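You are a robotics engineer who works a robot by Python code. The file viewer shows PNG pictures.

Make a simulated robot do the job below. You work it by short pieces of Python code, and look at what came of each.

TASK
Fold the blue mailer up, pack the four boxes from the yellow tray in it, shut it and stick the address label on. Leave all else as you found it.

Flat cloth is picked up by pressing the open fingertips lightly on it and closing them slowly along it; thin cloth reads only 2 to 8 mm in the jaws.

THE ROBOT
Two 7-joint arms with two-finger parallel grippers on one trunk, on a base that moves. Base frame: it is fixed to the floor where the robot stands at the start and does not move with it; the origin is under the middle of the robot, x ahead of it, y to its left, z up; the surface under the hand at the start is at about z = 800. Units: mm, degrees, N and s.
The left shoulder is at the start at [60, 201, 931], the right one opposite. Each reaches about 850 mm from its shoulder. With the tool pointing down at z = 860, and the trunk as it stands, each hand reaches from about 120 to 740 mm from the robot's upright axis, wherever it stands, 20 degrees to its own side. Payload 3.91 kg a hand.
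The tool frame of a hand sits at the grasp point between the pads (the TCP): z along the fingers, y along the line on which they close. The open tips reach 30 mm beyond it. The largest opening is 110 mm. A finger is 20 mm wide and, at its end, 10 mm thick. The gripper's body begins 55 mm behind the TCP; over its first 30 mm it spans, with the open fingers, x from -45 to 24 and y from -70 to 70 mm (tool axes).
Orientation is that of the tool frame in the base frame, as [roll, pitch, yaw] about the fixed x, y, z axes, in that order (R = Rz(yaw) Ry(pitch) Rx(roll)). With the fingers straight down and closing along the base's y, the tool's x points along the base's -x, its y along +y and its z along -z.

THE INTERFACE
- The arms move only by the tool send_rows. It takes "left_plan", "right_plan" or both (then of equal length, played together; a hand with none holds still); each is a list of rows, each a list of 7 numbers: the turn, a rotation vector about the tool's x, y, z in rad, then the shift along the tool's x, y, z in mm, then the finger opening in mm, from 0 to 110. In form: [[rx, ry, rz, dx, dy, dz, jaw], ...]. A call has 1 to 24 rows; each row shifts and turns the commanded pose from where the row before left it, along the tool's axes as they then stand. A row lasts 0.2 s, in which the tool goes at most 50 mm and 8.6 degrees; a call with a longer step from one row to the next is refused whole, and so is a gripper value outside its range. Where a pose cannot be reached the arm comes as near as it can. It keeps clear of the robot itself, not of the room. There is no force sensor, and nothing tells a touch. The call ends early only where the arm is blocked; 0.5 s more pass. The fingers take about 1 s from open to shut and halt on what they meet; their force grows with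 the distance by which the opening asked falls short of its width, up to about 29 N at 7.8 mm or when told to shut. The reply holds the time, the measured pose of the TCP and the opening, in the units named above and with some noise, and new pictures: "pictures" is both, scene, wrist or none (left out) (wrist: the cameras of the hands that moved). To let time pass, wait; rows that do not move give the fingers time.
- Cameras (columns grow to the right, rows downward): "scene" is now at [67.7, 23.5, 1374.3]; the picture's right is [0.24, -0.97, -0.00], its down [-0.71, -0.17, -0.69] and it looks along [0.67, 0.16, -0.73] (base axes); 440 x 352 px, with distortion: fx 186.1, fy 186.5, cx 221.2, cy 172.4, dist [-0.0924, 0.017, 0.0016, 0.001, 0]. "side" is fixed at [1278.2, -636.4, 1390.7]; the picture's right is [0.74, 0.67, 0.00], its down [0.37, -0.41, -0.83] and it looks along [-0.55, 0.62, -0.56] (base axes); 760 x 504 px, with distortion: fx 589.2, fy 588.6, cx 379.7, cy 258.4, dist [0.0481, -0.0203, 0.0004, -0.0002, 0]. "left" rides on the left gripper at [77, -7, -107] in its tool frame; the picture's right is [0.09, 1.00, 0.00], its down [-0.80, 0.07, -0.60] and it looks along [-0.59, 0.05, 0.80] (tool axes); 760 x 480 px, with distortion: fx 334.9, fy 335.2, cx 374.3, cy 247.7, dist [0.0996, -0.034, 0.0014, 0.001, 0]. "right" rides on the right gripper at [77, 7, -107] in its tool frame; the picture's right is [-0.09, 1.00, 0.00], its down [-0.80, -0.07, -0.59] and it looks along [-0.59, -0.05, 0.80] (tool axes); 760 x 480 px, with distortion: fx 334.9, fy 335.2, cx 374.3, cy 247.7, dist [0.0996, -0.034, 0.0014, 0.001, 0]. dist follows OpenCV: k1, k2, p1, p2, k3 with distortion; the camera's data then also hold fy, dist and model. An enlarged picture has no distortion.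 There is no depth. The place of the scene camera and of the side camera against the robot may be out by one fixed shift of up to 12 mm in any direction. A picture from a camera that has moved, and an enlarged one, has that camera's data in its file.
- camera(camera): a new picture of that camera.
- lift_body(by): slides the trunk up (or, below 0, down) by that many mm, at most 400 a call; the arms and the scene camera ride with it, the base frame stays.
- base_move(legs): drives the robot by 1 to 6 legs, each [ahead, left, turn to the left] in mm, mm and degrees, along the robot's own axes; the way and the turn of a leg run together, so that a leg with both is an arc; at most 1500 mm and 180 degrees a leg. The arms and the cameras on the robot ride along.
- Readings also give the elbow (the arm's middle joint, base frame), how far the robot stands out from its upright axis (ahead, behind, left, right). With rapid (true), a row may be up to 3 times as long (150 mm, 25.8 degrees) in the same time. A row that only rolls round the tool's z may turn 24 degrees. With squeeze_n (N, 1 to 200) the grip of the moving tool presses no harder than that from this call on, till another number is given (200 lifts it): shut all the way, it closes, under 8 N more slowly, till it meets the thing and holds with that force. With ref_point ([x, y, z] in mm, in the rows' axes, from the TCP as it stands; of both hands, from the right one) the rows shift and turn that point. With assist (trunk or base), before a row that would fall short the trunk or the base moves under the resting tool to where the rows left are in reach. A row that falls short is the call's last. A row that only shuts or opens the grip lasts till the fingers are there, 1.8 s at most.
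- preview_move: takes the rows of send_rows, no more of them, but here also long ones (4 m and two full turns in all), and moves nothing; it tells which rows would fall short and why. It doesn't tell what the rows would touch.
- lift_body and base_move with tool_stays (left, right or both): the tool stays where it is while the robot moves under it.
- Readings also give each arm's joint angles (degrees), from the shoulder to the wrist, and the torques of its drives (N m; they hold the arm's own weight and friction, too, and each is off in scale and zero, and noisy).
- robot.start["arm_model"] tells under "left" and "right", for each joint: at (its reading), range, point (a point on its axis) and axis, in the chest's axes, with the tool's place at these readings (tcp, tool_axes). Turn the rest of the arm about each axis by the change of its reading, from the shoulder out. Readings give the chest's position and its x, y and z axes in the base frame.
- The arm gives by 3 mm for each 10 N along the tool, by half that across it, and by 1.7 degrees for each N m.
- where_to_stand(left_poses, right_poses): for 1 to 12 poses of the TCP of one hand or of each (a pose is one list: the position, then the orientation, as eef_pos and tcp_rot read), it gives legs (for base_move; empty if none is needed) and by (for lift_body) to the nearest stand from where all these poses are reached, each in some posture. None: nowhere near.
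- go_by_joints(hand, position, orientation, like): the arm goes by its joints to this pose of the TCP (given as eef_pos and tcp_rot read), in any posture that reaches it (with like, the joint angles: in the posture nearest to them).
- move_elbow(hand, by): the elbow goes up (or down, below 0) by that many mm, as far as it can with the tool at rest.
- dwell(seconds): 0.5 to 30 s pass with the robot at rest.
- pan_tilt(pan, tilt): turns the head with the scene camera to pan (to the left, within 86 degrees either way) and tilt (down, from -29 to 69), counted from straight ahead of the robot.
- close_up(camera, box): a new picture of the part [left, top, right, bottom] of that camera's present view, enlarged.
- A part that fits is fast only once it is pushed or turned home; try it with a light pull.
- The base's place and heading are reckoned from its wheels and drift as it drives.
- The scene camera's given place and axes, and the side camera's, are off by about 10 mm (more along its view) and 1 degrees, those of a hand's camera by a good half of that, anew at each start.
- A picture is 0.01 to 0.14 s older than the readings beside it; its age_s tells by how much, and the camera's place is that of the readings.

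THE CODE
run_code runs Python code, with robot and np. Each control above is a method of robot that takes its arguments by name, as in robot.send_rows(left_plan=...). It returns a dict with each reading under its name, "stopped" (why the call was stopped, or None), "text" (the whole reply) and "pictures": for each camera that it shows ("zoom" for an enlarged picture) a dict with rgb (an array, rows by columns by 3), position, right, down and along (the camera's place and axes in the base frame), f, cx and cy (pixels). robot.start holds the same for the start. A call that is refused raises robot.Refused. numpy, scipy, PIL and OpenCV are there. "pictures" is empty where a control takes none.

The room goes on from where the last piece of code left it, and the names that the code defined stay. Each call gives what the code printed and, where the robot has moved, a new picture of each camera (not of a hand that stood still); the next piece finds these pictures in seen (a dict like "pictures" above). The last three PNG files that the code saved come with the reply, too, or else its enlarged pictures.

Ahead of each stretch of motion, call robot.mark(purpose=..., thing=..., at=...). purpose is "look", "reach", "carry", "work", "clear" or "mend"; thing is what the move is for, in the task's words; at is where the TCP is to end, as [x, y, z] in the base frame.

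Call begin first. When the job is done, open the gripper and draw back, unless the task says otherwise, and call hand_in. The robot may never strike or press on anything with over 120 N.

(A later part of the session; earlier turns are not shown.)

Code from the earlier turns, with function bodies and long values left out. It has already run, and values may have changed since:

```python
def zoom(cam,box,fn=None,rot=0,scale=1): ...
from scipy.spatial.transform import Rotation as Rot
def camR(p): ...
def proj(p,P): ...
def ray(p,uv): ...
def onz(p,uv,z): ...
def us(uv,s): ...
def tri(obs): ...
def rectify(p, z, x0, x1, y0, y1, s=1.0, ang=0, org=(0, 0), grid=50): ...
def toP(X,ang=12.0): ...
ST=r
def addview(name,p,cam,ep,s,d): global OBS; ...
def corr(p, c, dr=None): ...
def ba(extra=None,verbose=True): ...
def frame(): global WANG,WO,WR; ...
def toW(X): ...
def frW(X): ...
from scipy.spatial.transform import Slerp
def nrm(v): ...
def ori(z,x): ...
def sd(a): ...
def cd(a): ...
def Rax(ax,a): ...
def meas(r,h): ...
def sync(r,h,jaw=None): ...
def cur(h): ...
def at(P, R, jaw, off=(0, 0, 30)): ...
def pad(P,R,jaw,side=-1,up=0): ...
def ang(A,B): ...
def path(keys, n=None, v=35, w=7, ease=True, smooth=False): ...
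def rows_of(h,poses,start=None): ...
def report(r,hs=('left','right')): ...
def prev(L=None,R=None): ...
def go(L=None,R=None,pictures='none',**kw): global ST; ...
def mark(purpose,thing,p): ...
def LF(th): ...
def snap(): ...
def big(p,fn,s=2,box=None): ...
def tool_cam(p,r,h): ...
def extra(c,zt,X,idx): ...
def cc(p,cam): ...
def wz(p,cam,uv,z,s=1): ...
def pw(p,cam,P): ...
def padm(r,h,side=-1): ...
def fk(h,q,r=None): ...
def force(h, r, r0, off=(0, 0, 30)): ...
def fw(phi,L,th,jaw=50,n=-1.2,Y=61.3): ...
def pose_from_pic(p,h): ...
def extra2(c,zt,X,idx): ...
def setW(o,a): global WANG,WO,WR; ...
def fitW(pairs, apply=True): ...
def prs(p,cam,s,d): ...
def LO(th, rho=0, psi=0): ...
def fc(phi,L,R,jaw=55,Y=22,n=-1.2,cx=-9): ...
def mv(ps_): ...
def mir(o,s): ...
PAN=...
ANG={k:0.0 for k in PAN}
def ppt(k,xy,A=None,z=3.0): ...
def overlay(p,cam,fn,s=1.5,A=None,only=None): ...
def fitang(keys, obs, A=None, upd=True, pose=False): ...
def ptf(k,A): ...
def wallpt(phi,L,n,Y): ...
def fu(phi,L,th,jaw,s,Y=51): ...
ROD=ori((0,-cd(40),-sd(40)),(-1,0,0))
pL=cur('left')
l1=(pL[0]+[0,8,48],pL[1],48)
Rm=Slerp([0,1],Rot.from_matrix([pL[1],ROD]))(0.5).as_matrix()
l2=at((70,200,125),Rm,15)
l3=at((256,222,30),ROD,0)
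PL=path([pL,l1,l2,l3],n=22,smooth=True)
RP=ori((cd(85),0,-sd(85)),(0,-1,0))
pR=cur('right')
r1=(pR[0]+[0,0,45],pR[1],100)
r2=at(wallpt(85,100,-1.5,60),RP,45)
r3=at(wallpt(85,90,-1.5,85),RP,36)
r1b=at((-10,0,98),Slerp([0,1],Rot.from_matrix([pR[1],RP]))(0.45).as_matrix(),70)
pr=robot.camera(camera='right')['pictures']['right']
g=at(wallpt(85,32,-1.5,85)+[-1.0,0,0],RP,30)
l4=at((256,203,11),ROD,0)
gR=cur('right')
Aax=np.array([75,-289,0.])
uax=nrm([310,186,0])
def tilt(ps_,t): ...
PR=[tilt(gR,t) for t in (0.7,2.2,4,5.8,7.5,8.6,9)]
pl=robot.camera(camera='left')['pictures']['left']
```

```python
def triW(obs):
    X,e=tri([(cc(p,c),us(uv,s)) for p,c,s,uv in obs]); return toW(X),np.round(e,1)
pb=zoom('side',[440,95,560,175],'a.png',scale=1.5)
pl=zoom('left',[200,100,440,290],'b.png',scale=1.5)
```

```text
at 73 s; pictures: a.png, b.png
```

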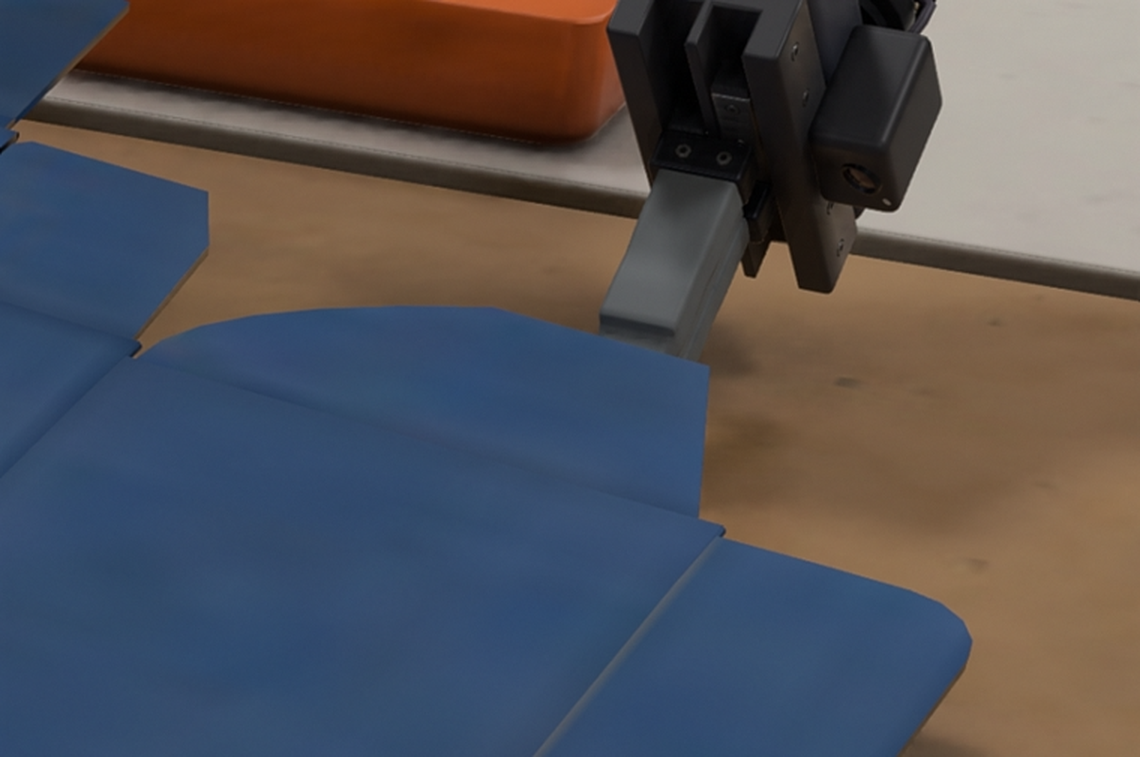

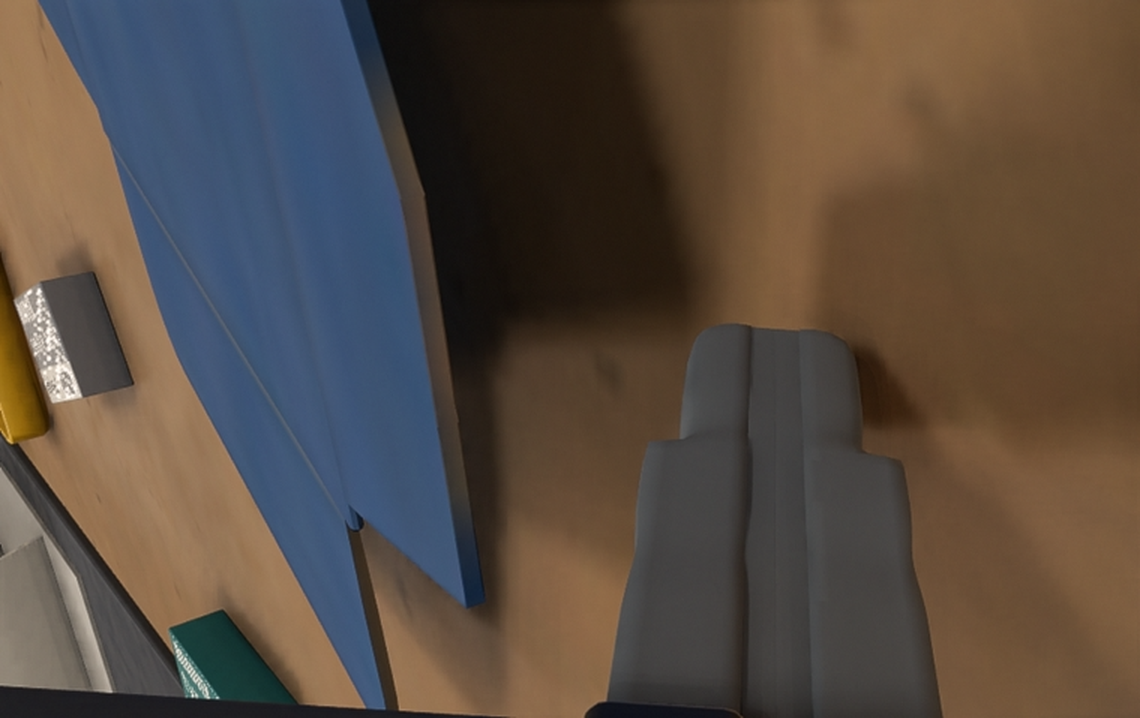

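```python
a=triW([(pb,'side',1.5,(495,308)),(pl,'left',1.5,(401,200))]); b=triW([(pb,'side',1.5,(709,366)),(pl,'left',1.5,(466,608))]); print(a,b)
zw=(a[0][2]+b[0][2])/2-3; print('wing underside',zw)
assert zw>36
Yt=169 if zw>44 else 173
l5=at((257,Yt,9.5),ROD,0)
mark('reach','blue mailer back wall',l5[0])
r=go(path([cur('left'),l5],n=3))
pl=zoom('left',[200,100,440,290],'b.png',scale=1.5)
```

```text
(array([227.8, 183.1,  50.6]), array([0.1, 0.1])) (array([285.3, 184.2,  46.8]), array([0.4, 0.4]))
wing underside 45.683827363483765
left tcp [254.8 191.3  30.4] err [-2.2 -0.7  1.6] rot err [-0.1 -0.1 -0.3] jaw 0.1 q [  4  61 -21  48  46  87 -27] tau [ -7.1 -19.3   1.   -5.2   0.8   0.4   0. ]
right tcp [-83.3  71.2 128.5] err [-0.6 -0.9  1.2] rot err [-0.1 -0.4  0.2] jaw 2.7 q [-25  30  38 106 -28  64 -12] tau [-2.2 -9.   3.1 -6.1  0.  -0.2  0.1]
t 74.5 chest z 930.4 stopped None
at 74 s; pictures: scene, left, side, b.png
```

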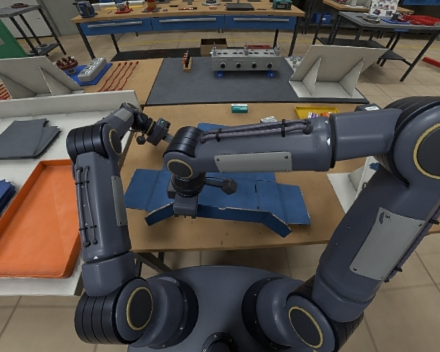

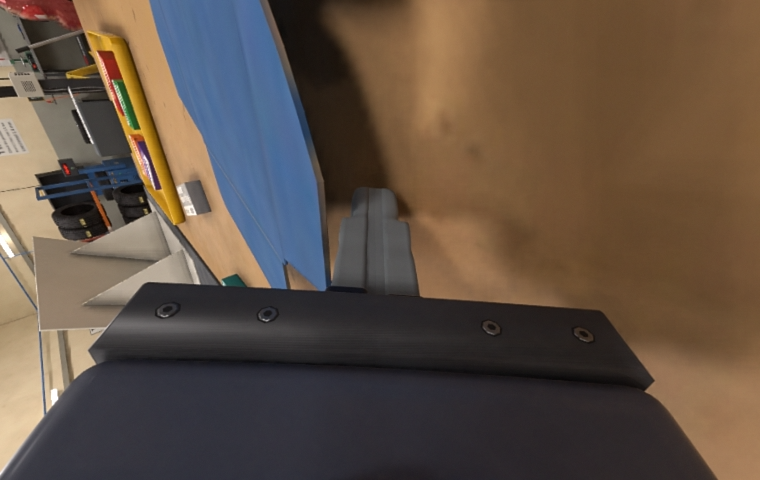

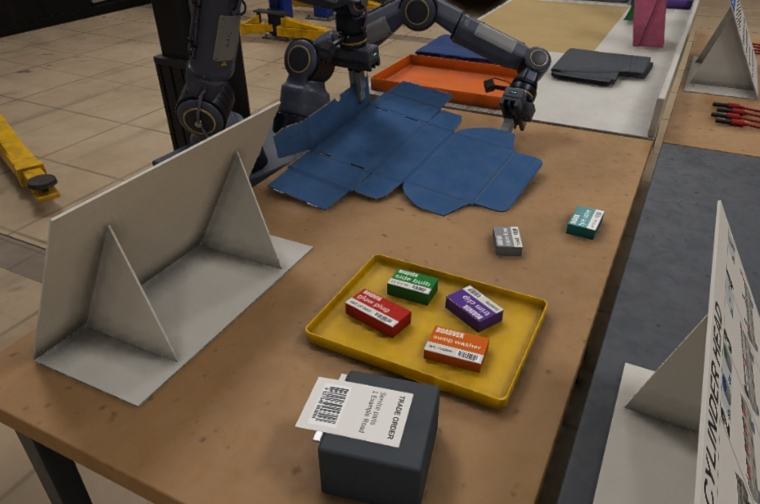

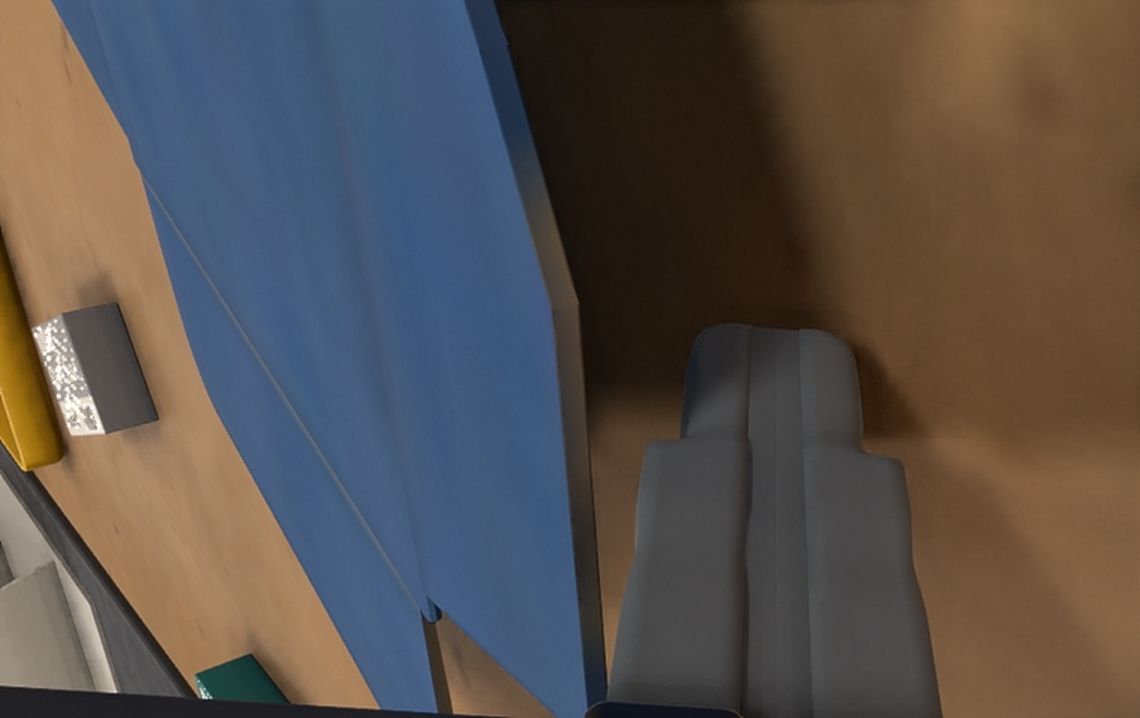

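```python
RX=ori((0,0,-1),(0,-1,0))
PR=[tilt(gR,t) for t in (8.3,6.8,5,3.2,1.6,0.6,0.2)]
mark('clear','blue mailer front wall',PR[-1][0])
r=go(None,PR+[(PR[-1][0],PR[-1][1],36.)])
c=cur('right'); u1=at((-94,83,92),RP,40); u2=at((-22,62,92),RX,66); u3=at((-18,60,14),RX,66); u4=at((-18,60,-4),RX,66)
PR=path([c,u1,u2,u3],n=10,smooth=True)+path([u3,u4],n=3,ease=False)
prev(None,PR)
print(np.array([p[0]+p[1]@[0,0,30] for p in PR]))
pl=zoom('left',[200,100,440,290],'b.png',scale=1.5)
pb=zoom('side',[255,70,555,230],'a.png',scale=2)
```

```text
left tcp [254.8 190.9  30.6] err [-2.2 -1.1  1.8] rot err [-0.1 -0.1 -0.4] jaw 0.1 q [  4  60 -20  48  46  87 -27] tau [ -7.  -19.1   0.8  -5.4   0.9   0.5   0.1]
right tcp [-89.3  85.9  67. ] err [0.9 1.1 1. ] rot err [-0.1 -0.3 -0.1] jaw 35.5 q [-35  39  31 108 -38  61   0] tau [-2.1 -9.8  3.1 -5.2 -0.   0.2  0.1]
t 76.6 chest z 930.4 stopped None
preview 13 every row is in reach
[[-90.8  84.8  51.8]
 [-93.6  84.1  79.3]
 [-94.   82.9  92. ]
 [-76.6  77.3  92. ]
 [-44.1  68.4  92. ]
 [-22.6  62.3  92. ]
 [-20.2  61.1  84.5]
 [-18.8  60.4  60.6]
 [-18.1  60.   30.4]
 [-18.   60.   14. ]
 [-18.   60.    8. ]
 [-18.   60.    2. ]
 [-18.   60.   -4. ]]
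at 77 s; pictures: scene, right, side, b.png, a.png
```

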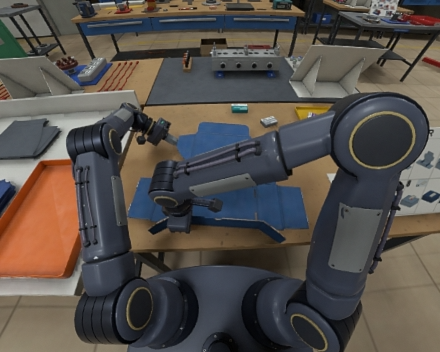

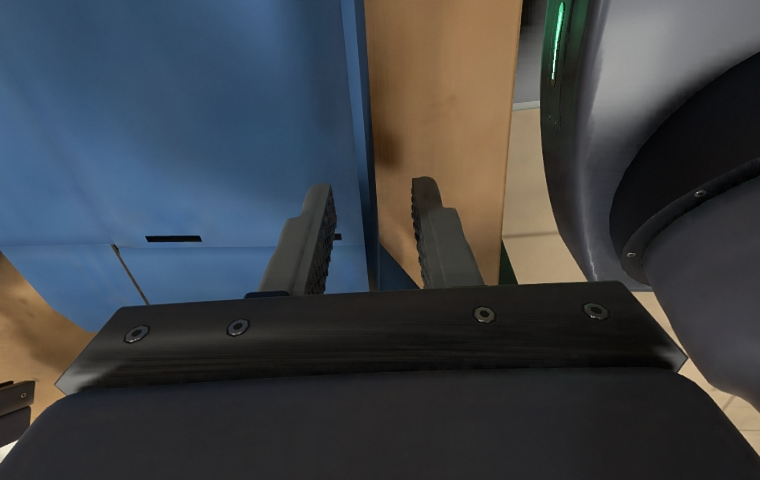

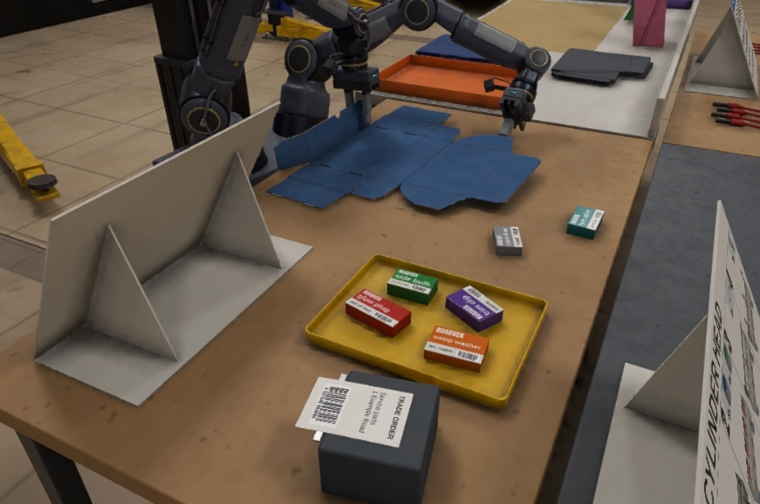

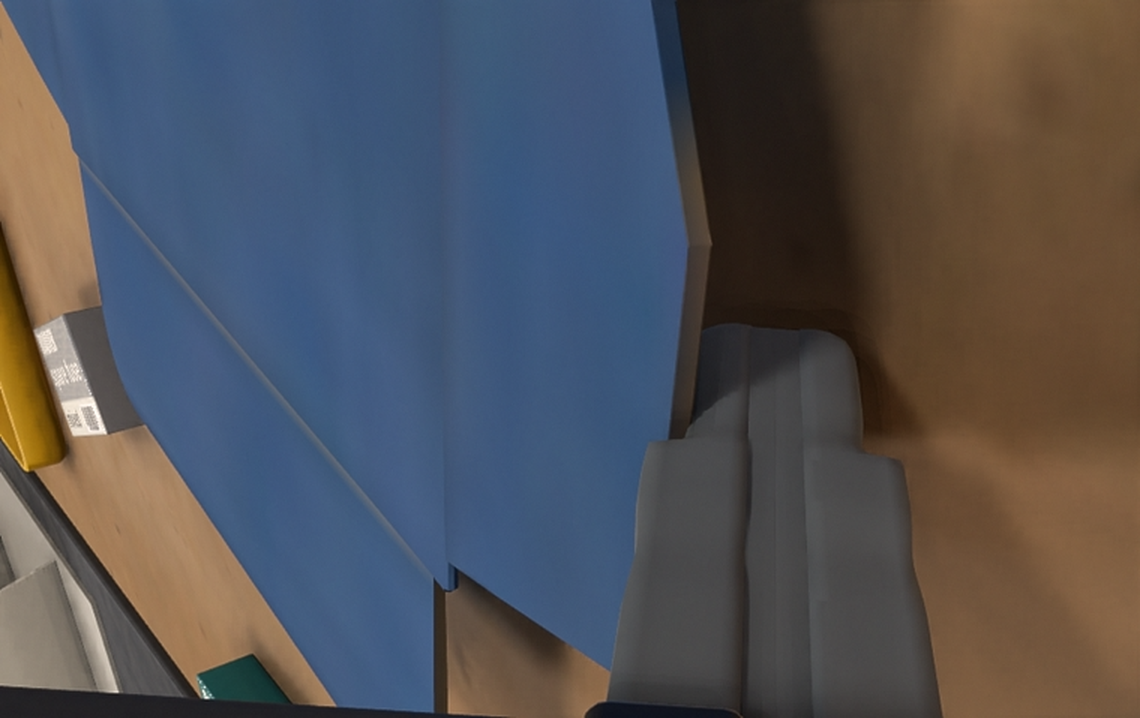

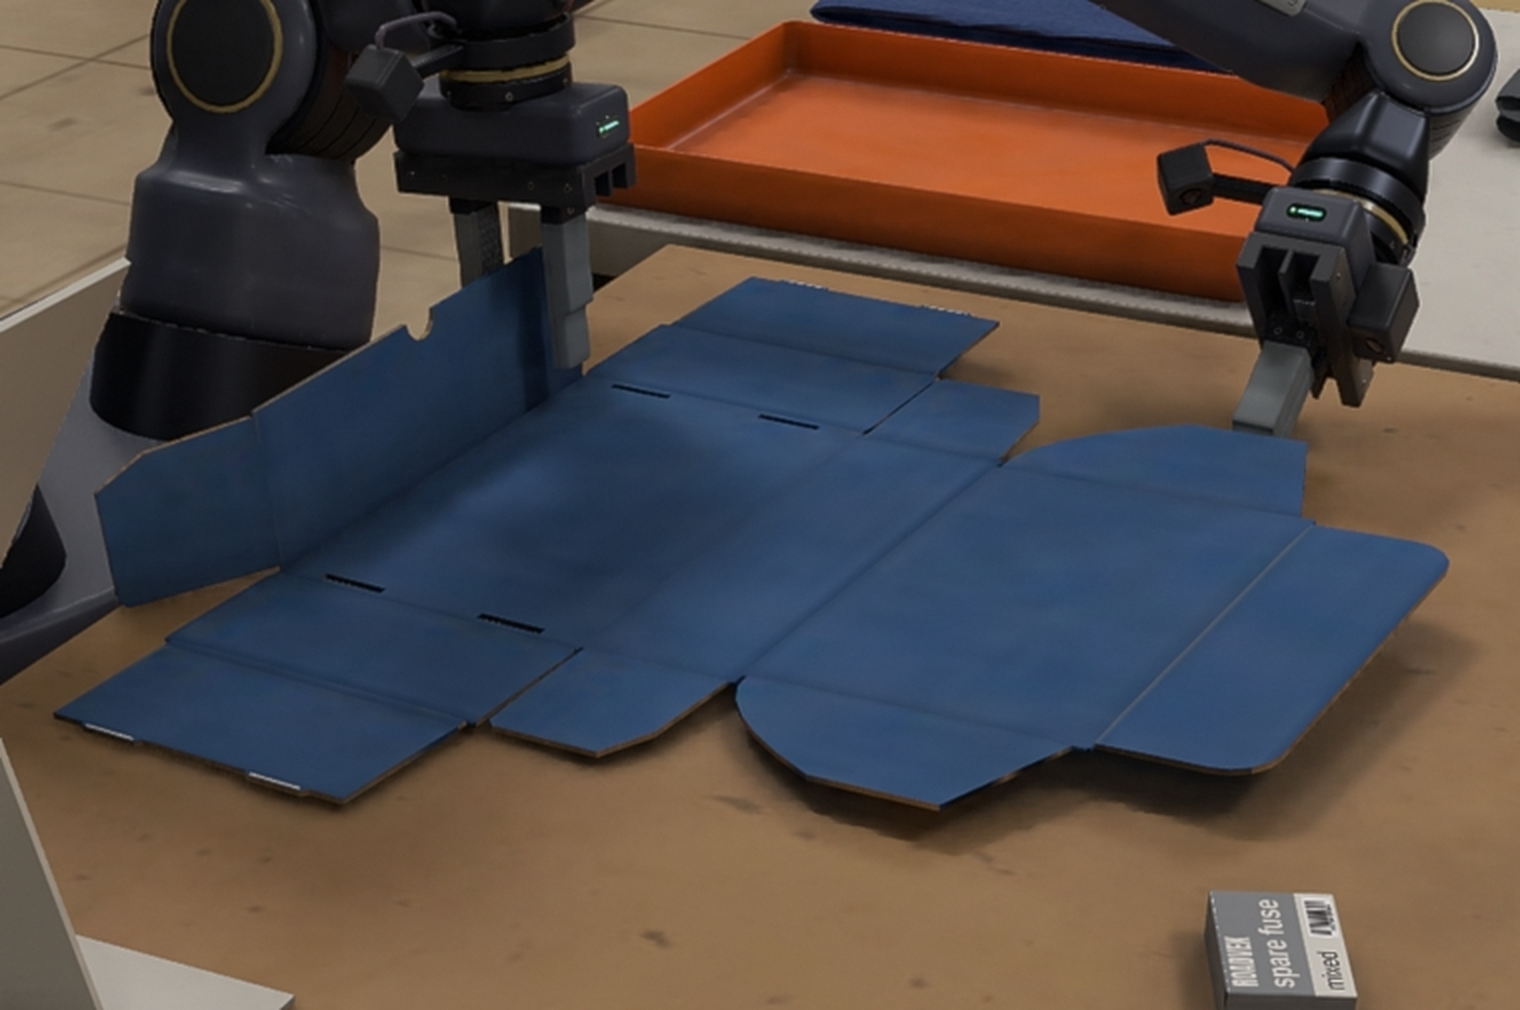

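```python
mark('reach','blue mailer base',u4[0])
r=go(None,PR)
pl=zoom('left',[200,100,440,290],'b.png',scale=1.5)
pb=zoom('side',[255,70,555,230],'a.png',scale=2)
```

```text
left tcp [254.5 190.9  30.8] err [-2.5 -1.1  2. ] rot err [-0.1 -0.1 -0.4] jaw 0.1 q [  4  60 -21  48  46  87 -27] tau [ -6.8 -18.8   1.1  -5.8   1.1   0.7   0.1]
right tcp [-17.3  60.2  32.7] err [0.7 0.2 6.7] rot err [-0.1 -0.1 -0. ] jaw 65.7 q [-23  44  29 102 -39  61 -14] tau [-1.9 -4.6  1.1 -1.5  0.  -0.5  0.1]
t 79.5 chest z 930.7 stopped None
at 80 s; pictures: scene, right, side, b.png, a.png
```

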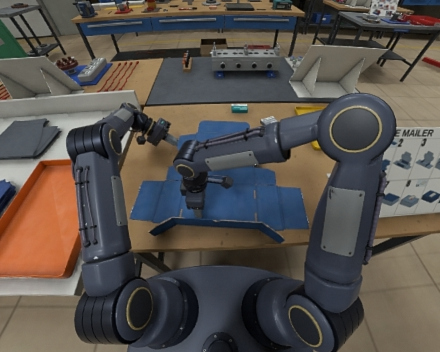

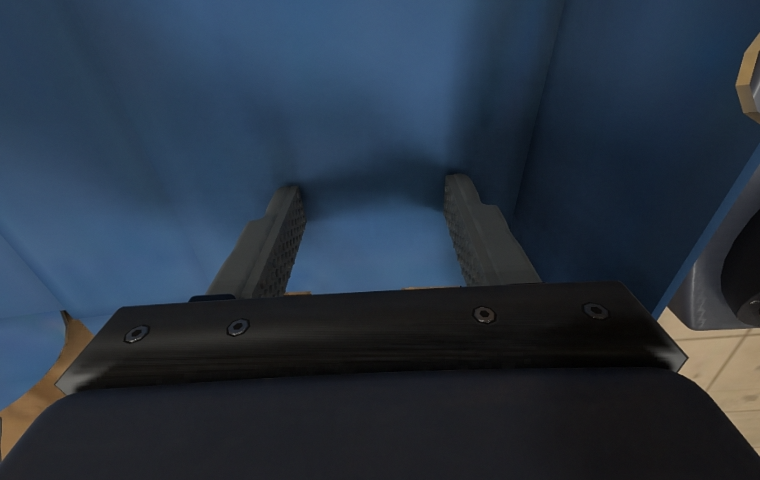

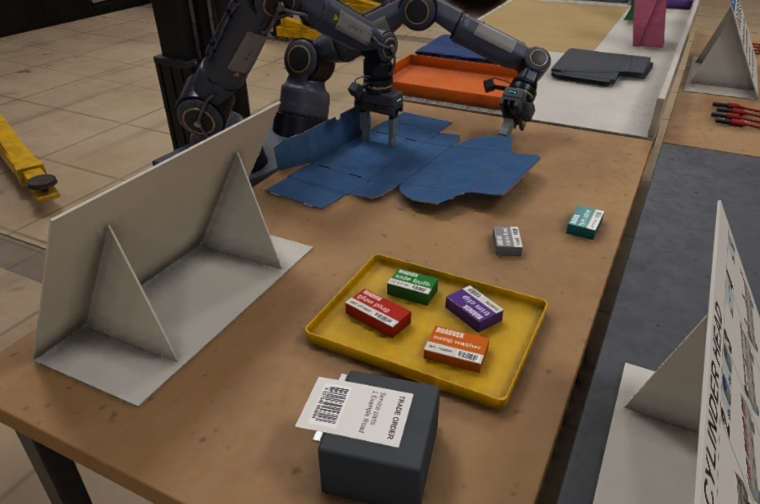

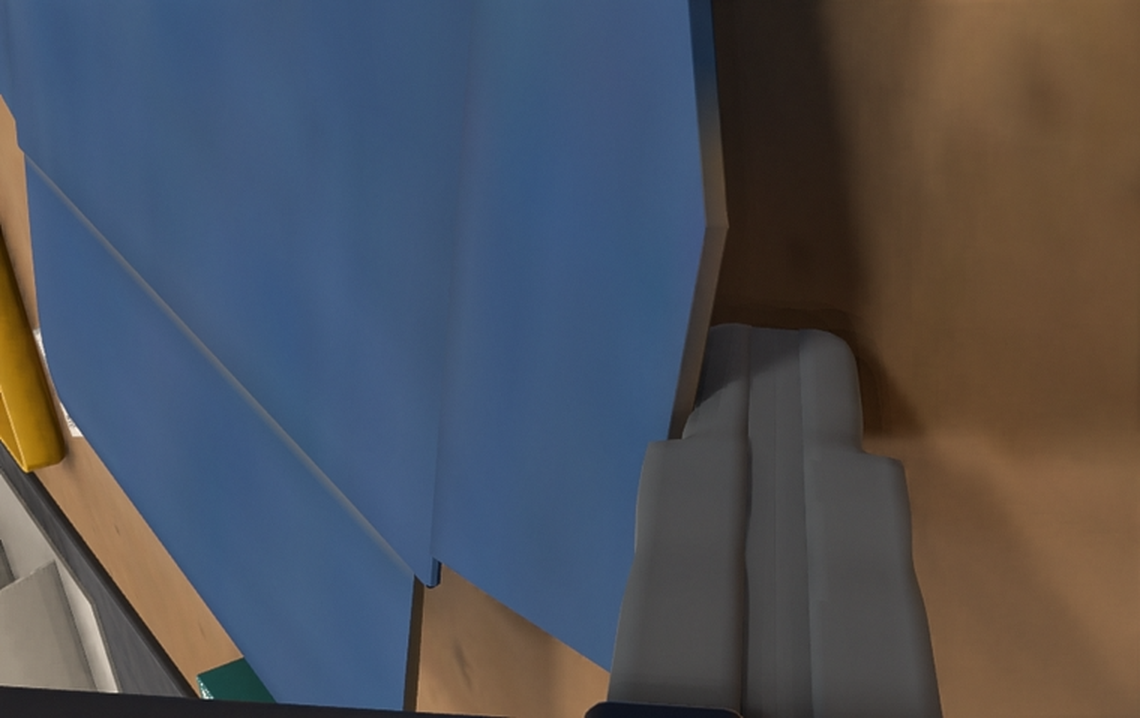

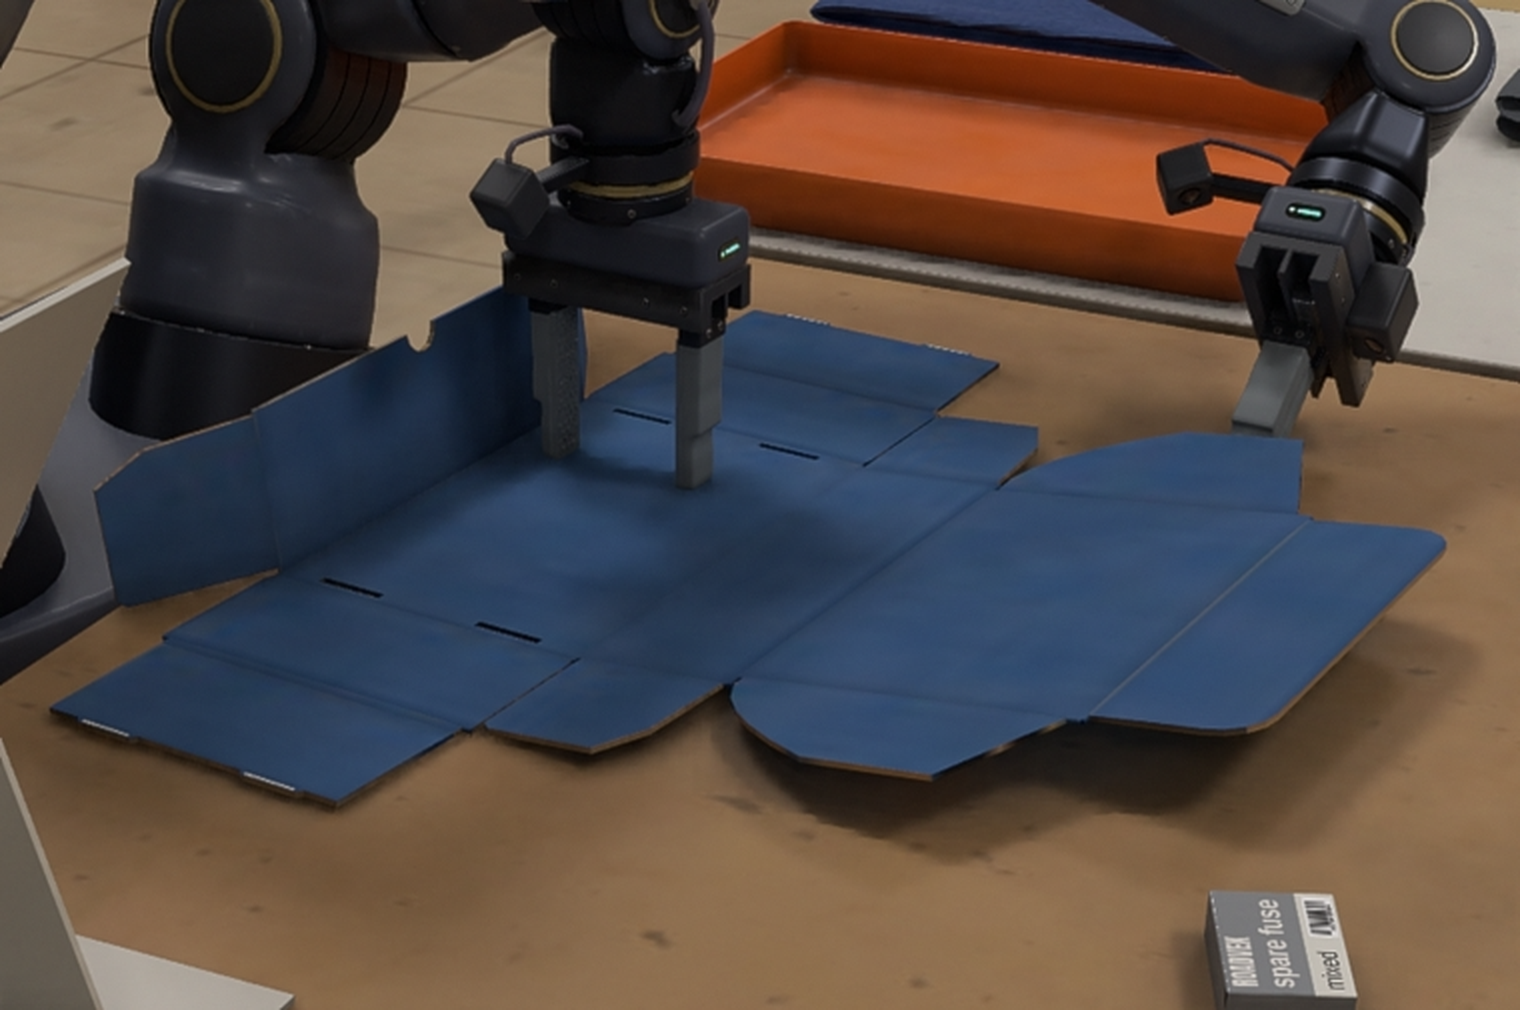

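```python
ANG.update(B=8,lid=2,wL=3)
o=[(pb,'side',2,'iR',(-75.4,-286.2),3,(50,709)),(pb,'side',2,'iR',(75.4,-286.2),3,(333,804)),(pb,'side',2,'iL',(75.4,286.2),3,(999,362)),(pb,'side',2,'iL',(-75.4,286.2),3,(751,311)),
 (pb,'side',2,'base',(-59.9,-121.4),3,(324,580)),(pb,'side',2,'base',(59.9,121.4),3,(818,457)),
 (pb,'side',2,'eBR',(140,-202),3,(589,748)),(pb,'side',2,'eBL',(140,202),3,(1038,427)),(pb,'side',2,'wR',(286.4,-184.2),3,(931,775)),(pb,'side',2,'lid',(317.5,117.6),3,(1311,518)),
 (pb,'side',2,'wL',(286.4,184.2),3,(1302,438)),(pl,'left',1.5,'wL',(228,184.2),3,(706,226))]
fitang(['B','lid','wL'],o,pose=True)
report(ST)
T,Rm,_=meas(ST,'left'); print(Rm)
up=np.sign(Rm[2,1]); C_T=np.array([10,up*10,10.])
print('rod contact',T+Rm@C_T,'wing edge',ppt('wL',[(250,184.2)],z=0))
```

```text
{'B': 5.3, 'lid': 3.0, 'wL': 9.1} [-5.1 -0.5 -1. ] res [0.5 1.6 0.5 1.7 1.9 0.4 0.3 0.3 1.2 1.6 1.1 0.2]
left tcp [256.2 196.   30.8] err [-2.5 -1.2  2. ] rot err [-0.1 -0.1 -0.4] jaw 0.1 q [  4  60 -21  48  46  87 -27] tau [ -6.8 -18.8   1.1  -5.8   1.1   0.7   0.1]
right tcp [-13.2  60.4  32.7] err [0.7 0.2 6.7] rot err [-0.1 -0.1 -0. ] jaw 65.7 q [-23  44  29 102 -39  61 -14] tau [-1.9 -4.6  1.1 -1.5  0.  -0.5  0.1]
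t 79.5 chest z 930.7 stopped None
[[-1.  -0.   0. ]
 [-0.   0.6 -0.8]
 [-0.  -0.8 -0.6]]
rod contact [246.3 181.8  32. ] wing edge [[247.6 183.8  30.8]]
at 80 s; pictures: none, as the robot has not moved
```

```python
def rodp(b,r=168,Y=182.5,R=None): return at((82.5+r*cd(b),Y,3+r*sd(b)),ROD if R is None else R,0,C_T)
print(cur('left')[0],rodp(9.3)[0])
PL=[rodp(b) for b in (11.5,15.5,21,27,33,39,43,45)]
prev(PL)
mark('work','blue mailer back wall',rodp(90)[0])
ST7=ST
r=go(PL)
pl=zoom('left',[150,30,500,290],'b.png',scale=1.5)
pb=zoom('side',[255,50,555,230],'a.png',scale=2)
```

```text
[258.7 197.1  28.8] [258.3 196.6  28.9]
preview 8 every row is in reach
left tcp [209.2 194.3 120.9] err [-2.1 -2.3  0.3] rot err [ 0.1 -0.2  0. ] jaw 0.1 q [  0  46 -21  60  43  89 -24] tau [ -5.6 -17.2   1.2  -6.    0.8   0.9   0.1]
right tcp [-13.2  60.4  32.7] err [0.7 0.2 6.7] rot err [-0.1 -0.  -0. ] jaw 65.7 q [-23  44  29 102 -39  61 -14] tau [-2.4 -6.   0.8 -1.5 -0.2 -0.4  0.2]
t 81.5 chest z 930.7 stopped None
at 82 s; pictures: scene, left, side, b.png, a.png
```

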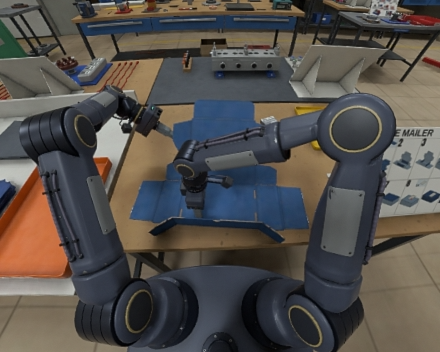

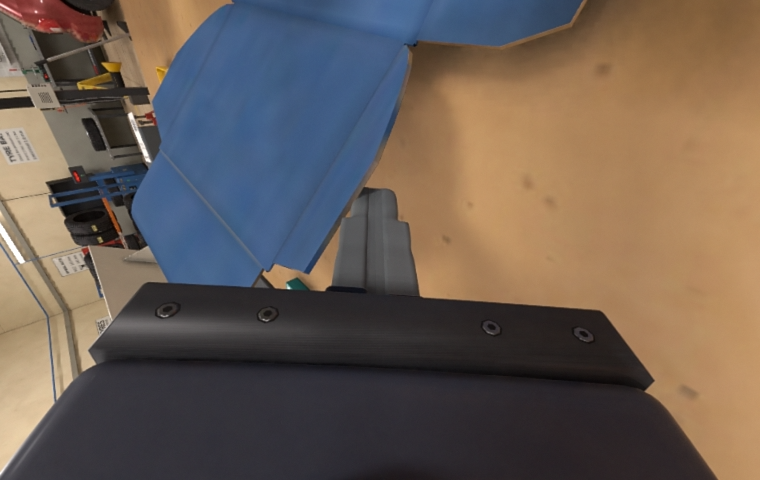

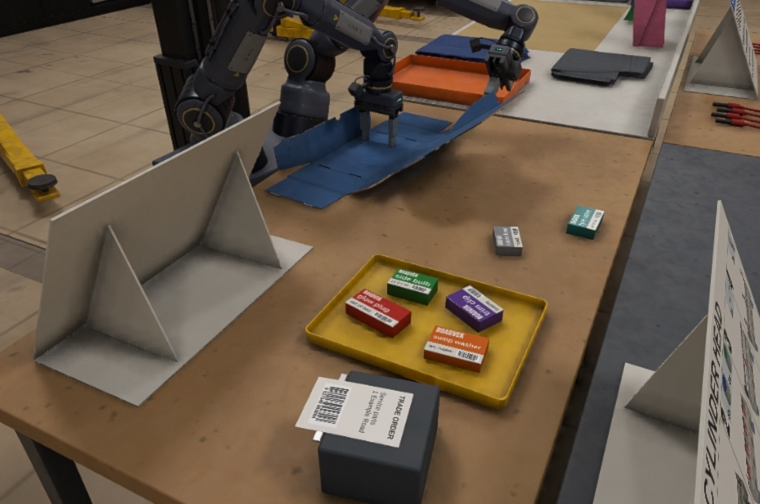

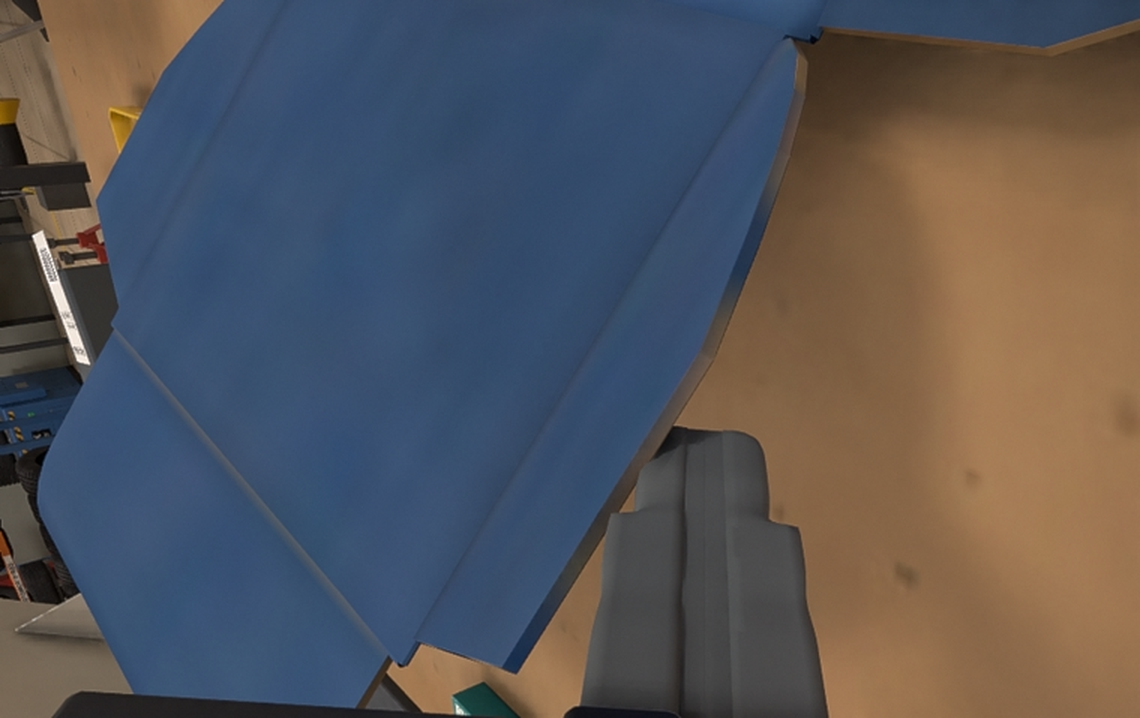

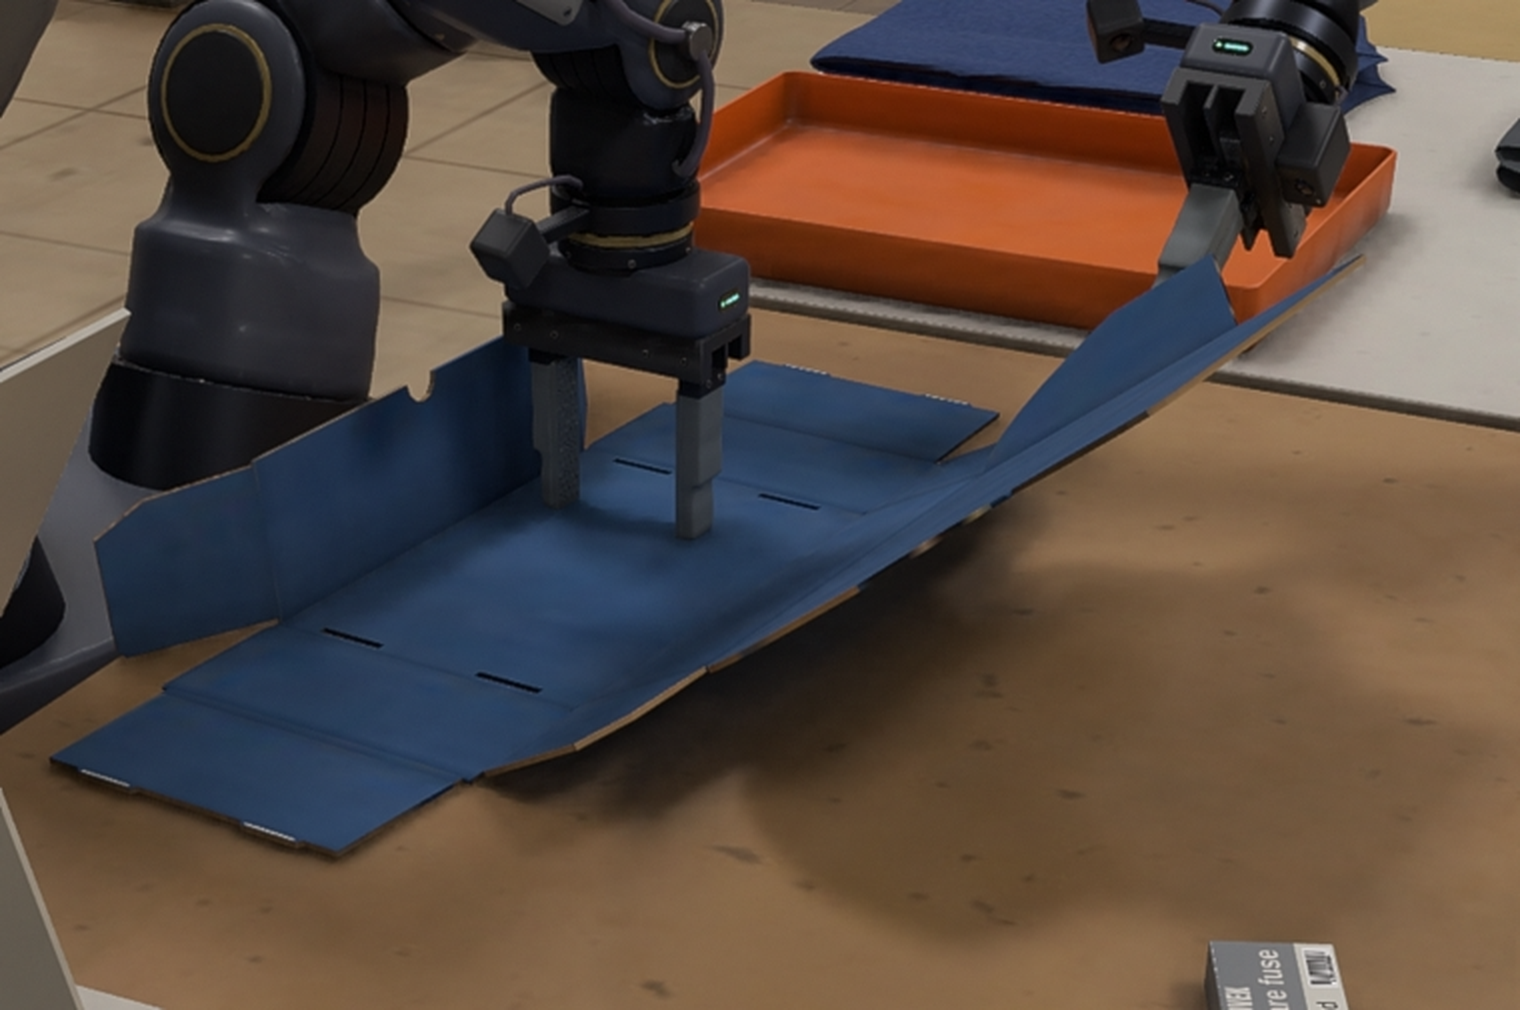

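```python
ANG.update(B=28,lid=12,wL=30)
o=[(pb,'side',2,'eBR',(140,-202),3,(574,745)),(pb,'side',2,'B',(158,-125.5),3,(707,668)),(pb,'side',2,'wL',(286.4,184.2),3,(1212,257)),(pb,'side',2,'wL',(311,117.6),3,(1236,324)),
 (pl,'left',1.5,'wL',(228,184.2),3,(702,353)),(pl,'left',1.5,'wL',(286.4,184.2),3,(503,670)),(pl,'left',1.5,'lid',(317.5,117.6),3,(398,664)),(pl,'left',1.5,'B',(158,125.5),3,(813,36)),(pl,'left',1.5,'lid',(317.5,-117.6),3,(111,326)),(pl,'left',1.5,'eBL',(152.2,177.3),3,(1046,46))]
fitang(['B','lid','wL'],o)
T,Rm,_=meas(ST,'left'); print('rod contact',T+Rm@C_T,'tip',T+Rm@[10,up*10,30],'wing edge',ppt('wL',[(250,184.2)],z=0))
```

```text
{'B': 29.1, 'lid': 9.4, 'wL': 28.7} [] res [0.8 2.5 3.1 0.7 6.1 5.2 5.9 3.9 2.6 7.3]
rod contact [199.1 180.2 122.1] tip [199.2 164.9 109.2] wing edge [[202.3 177.5 119.9]]
at 82 s; pictures: none, as the robot has not moved
```

```python
C_TIP=np.array([10,up*10,30.])
def RODR(dl,yaw=0): return Rax((0,0,1),yaw)@ori((0,-cd(dl),-sd(dl)),(-1,0,0))
def rodt(b,Y,dl,r=158,yaw=0): return at((82.5+r*cd(b),Y,3+r*sd(b)),RODR(dl,yaw),0,C_TIP)
seq=[(42.5,164,36,0),(43,158,29,0),(44,149,22,-1),(45.5,138,15,-2),(48,126,9,-3),(52,115,5,-4),(58,109,4,-5),(65,108,5,-6),(72,108,7,-7),(79,108,9,-8),(84,108,11,-8),(87,108,12,-8)]
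PL=[rodt(b,Y,dl,yaw=yw) for b,Y,dl,yw in seq]
print(RODR(5,-8)[:,2])
prev(PL)
mark('work','blue mailer back wall',PL[-1][0])
r=go(PL)
pl=zoom('left',[150,0,600,290],'b.png',scale=1.5)
pb=zoom('side',[255,0,555,230],'a.png',scale=2)
```

```text
[-0.1 -1.  -0.1]
preview 12 every row is in reach
left tcp [102.7 137.  158. ] err [-2.3 -0.7  0.8] rot err [0.  0.1 0. ] jaw 0.1 q [  6  36 -10  86  54  95 -38] tau [ -5.4 -14.7   2.1  -4.    0.8   0.7   0.1]
right tcp [-13.2  60.4  32.7] err [0.7 0.2 6.7] rot err [-0.1 -0.  -0. ] jaw 65.7 q [-23  44  29 102 -39  61 -14] tau [-2.3 -6.1  0.9 -1.3 -0.1 -0.4  0.2]
t 84.4 chest z 931.2 stopped None
at 84 s; pictures: scene, left, side, b.png, a.png
```

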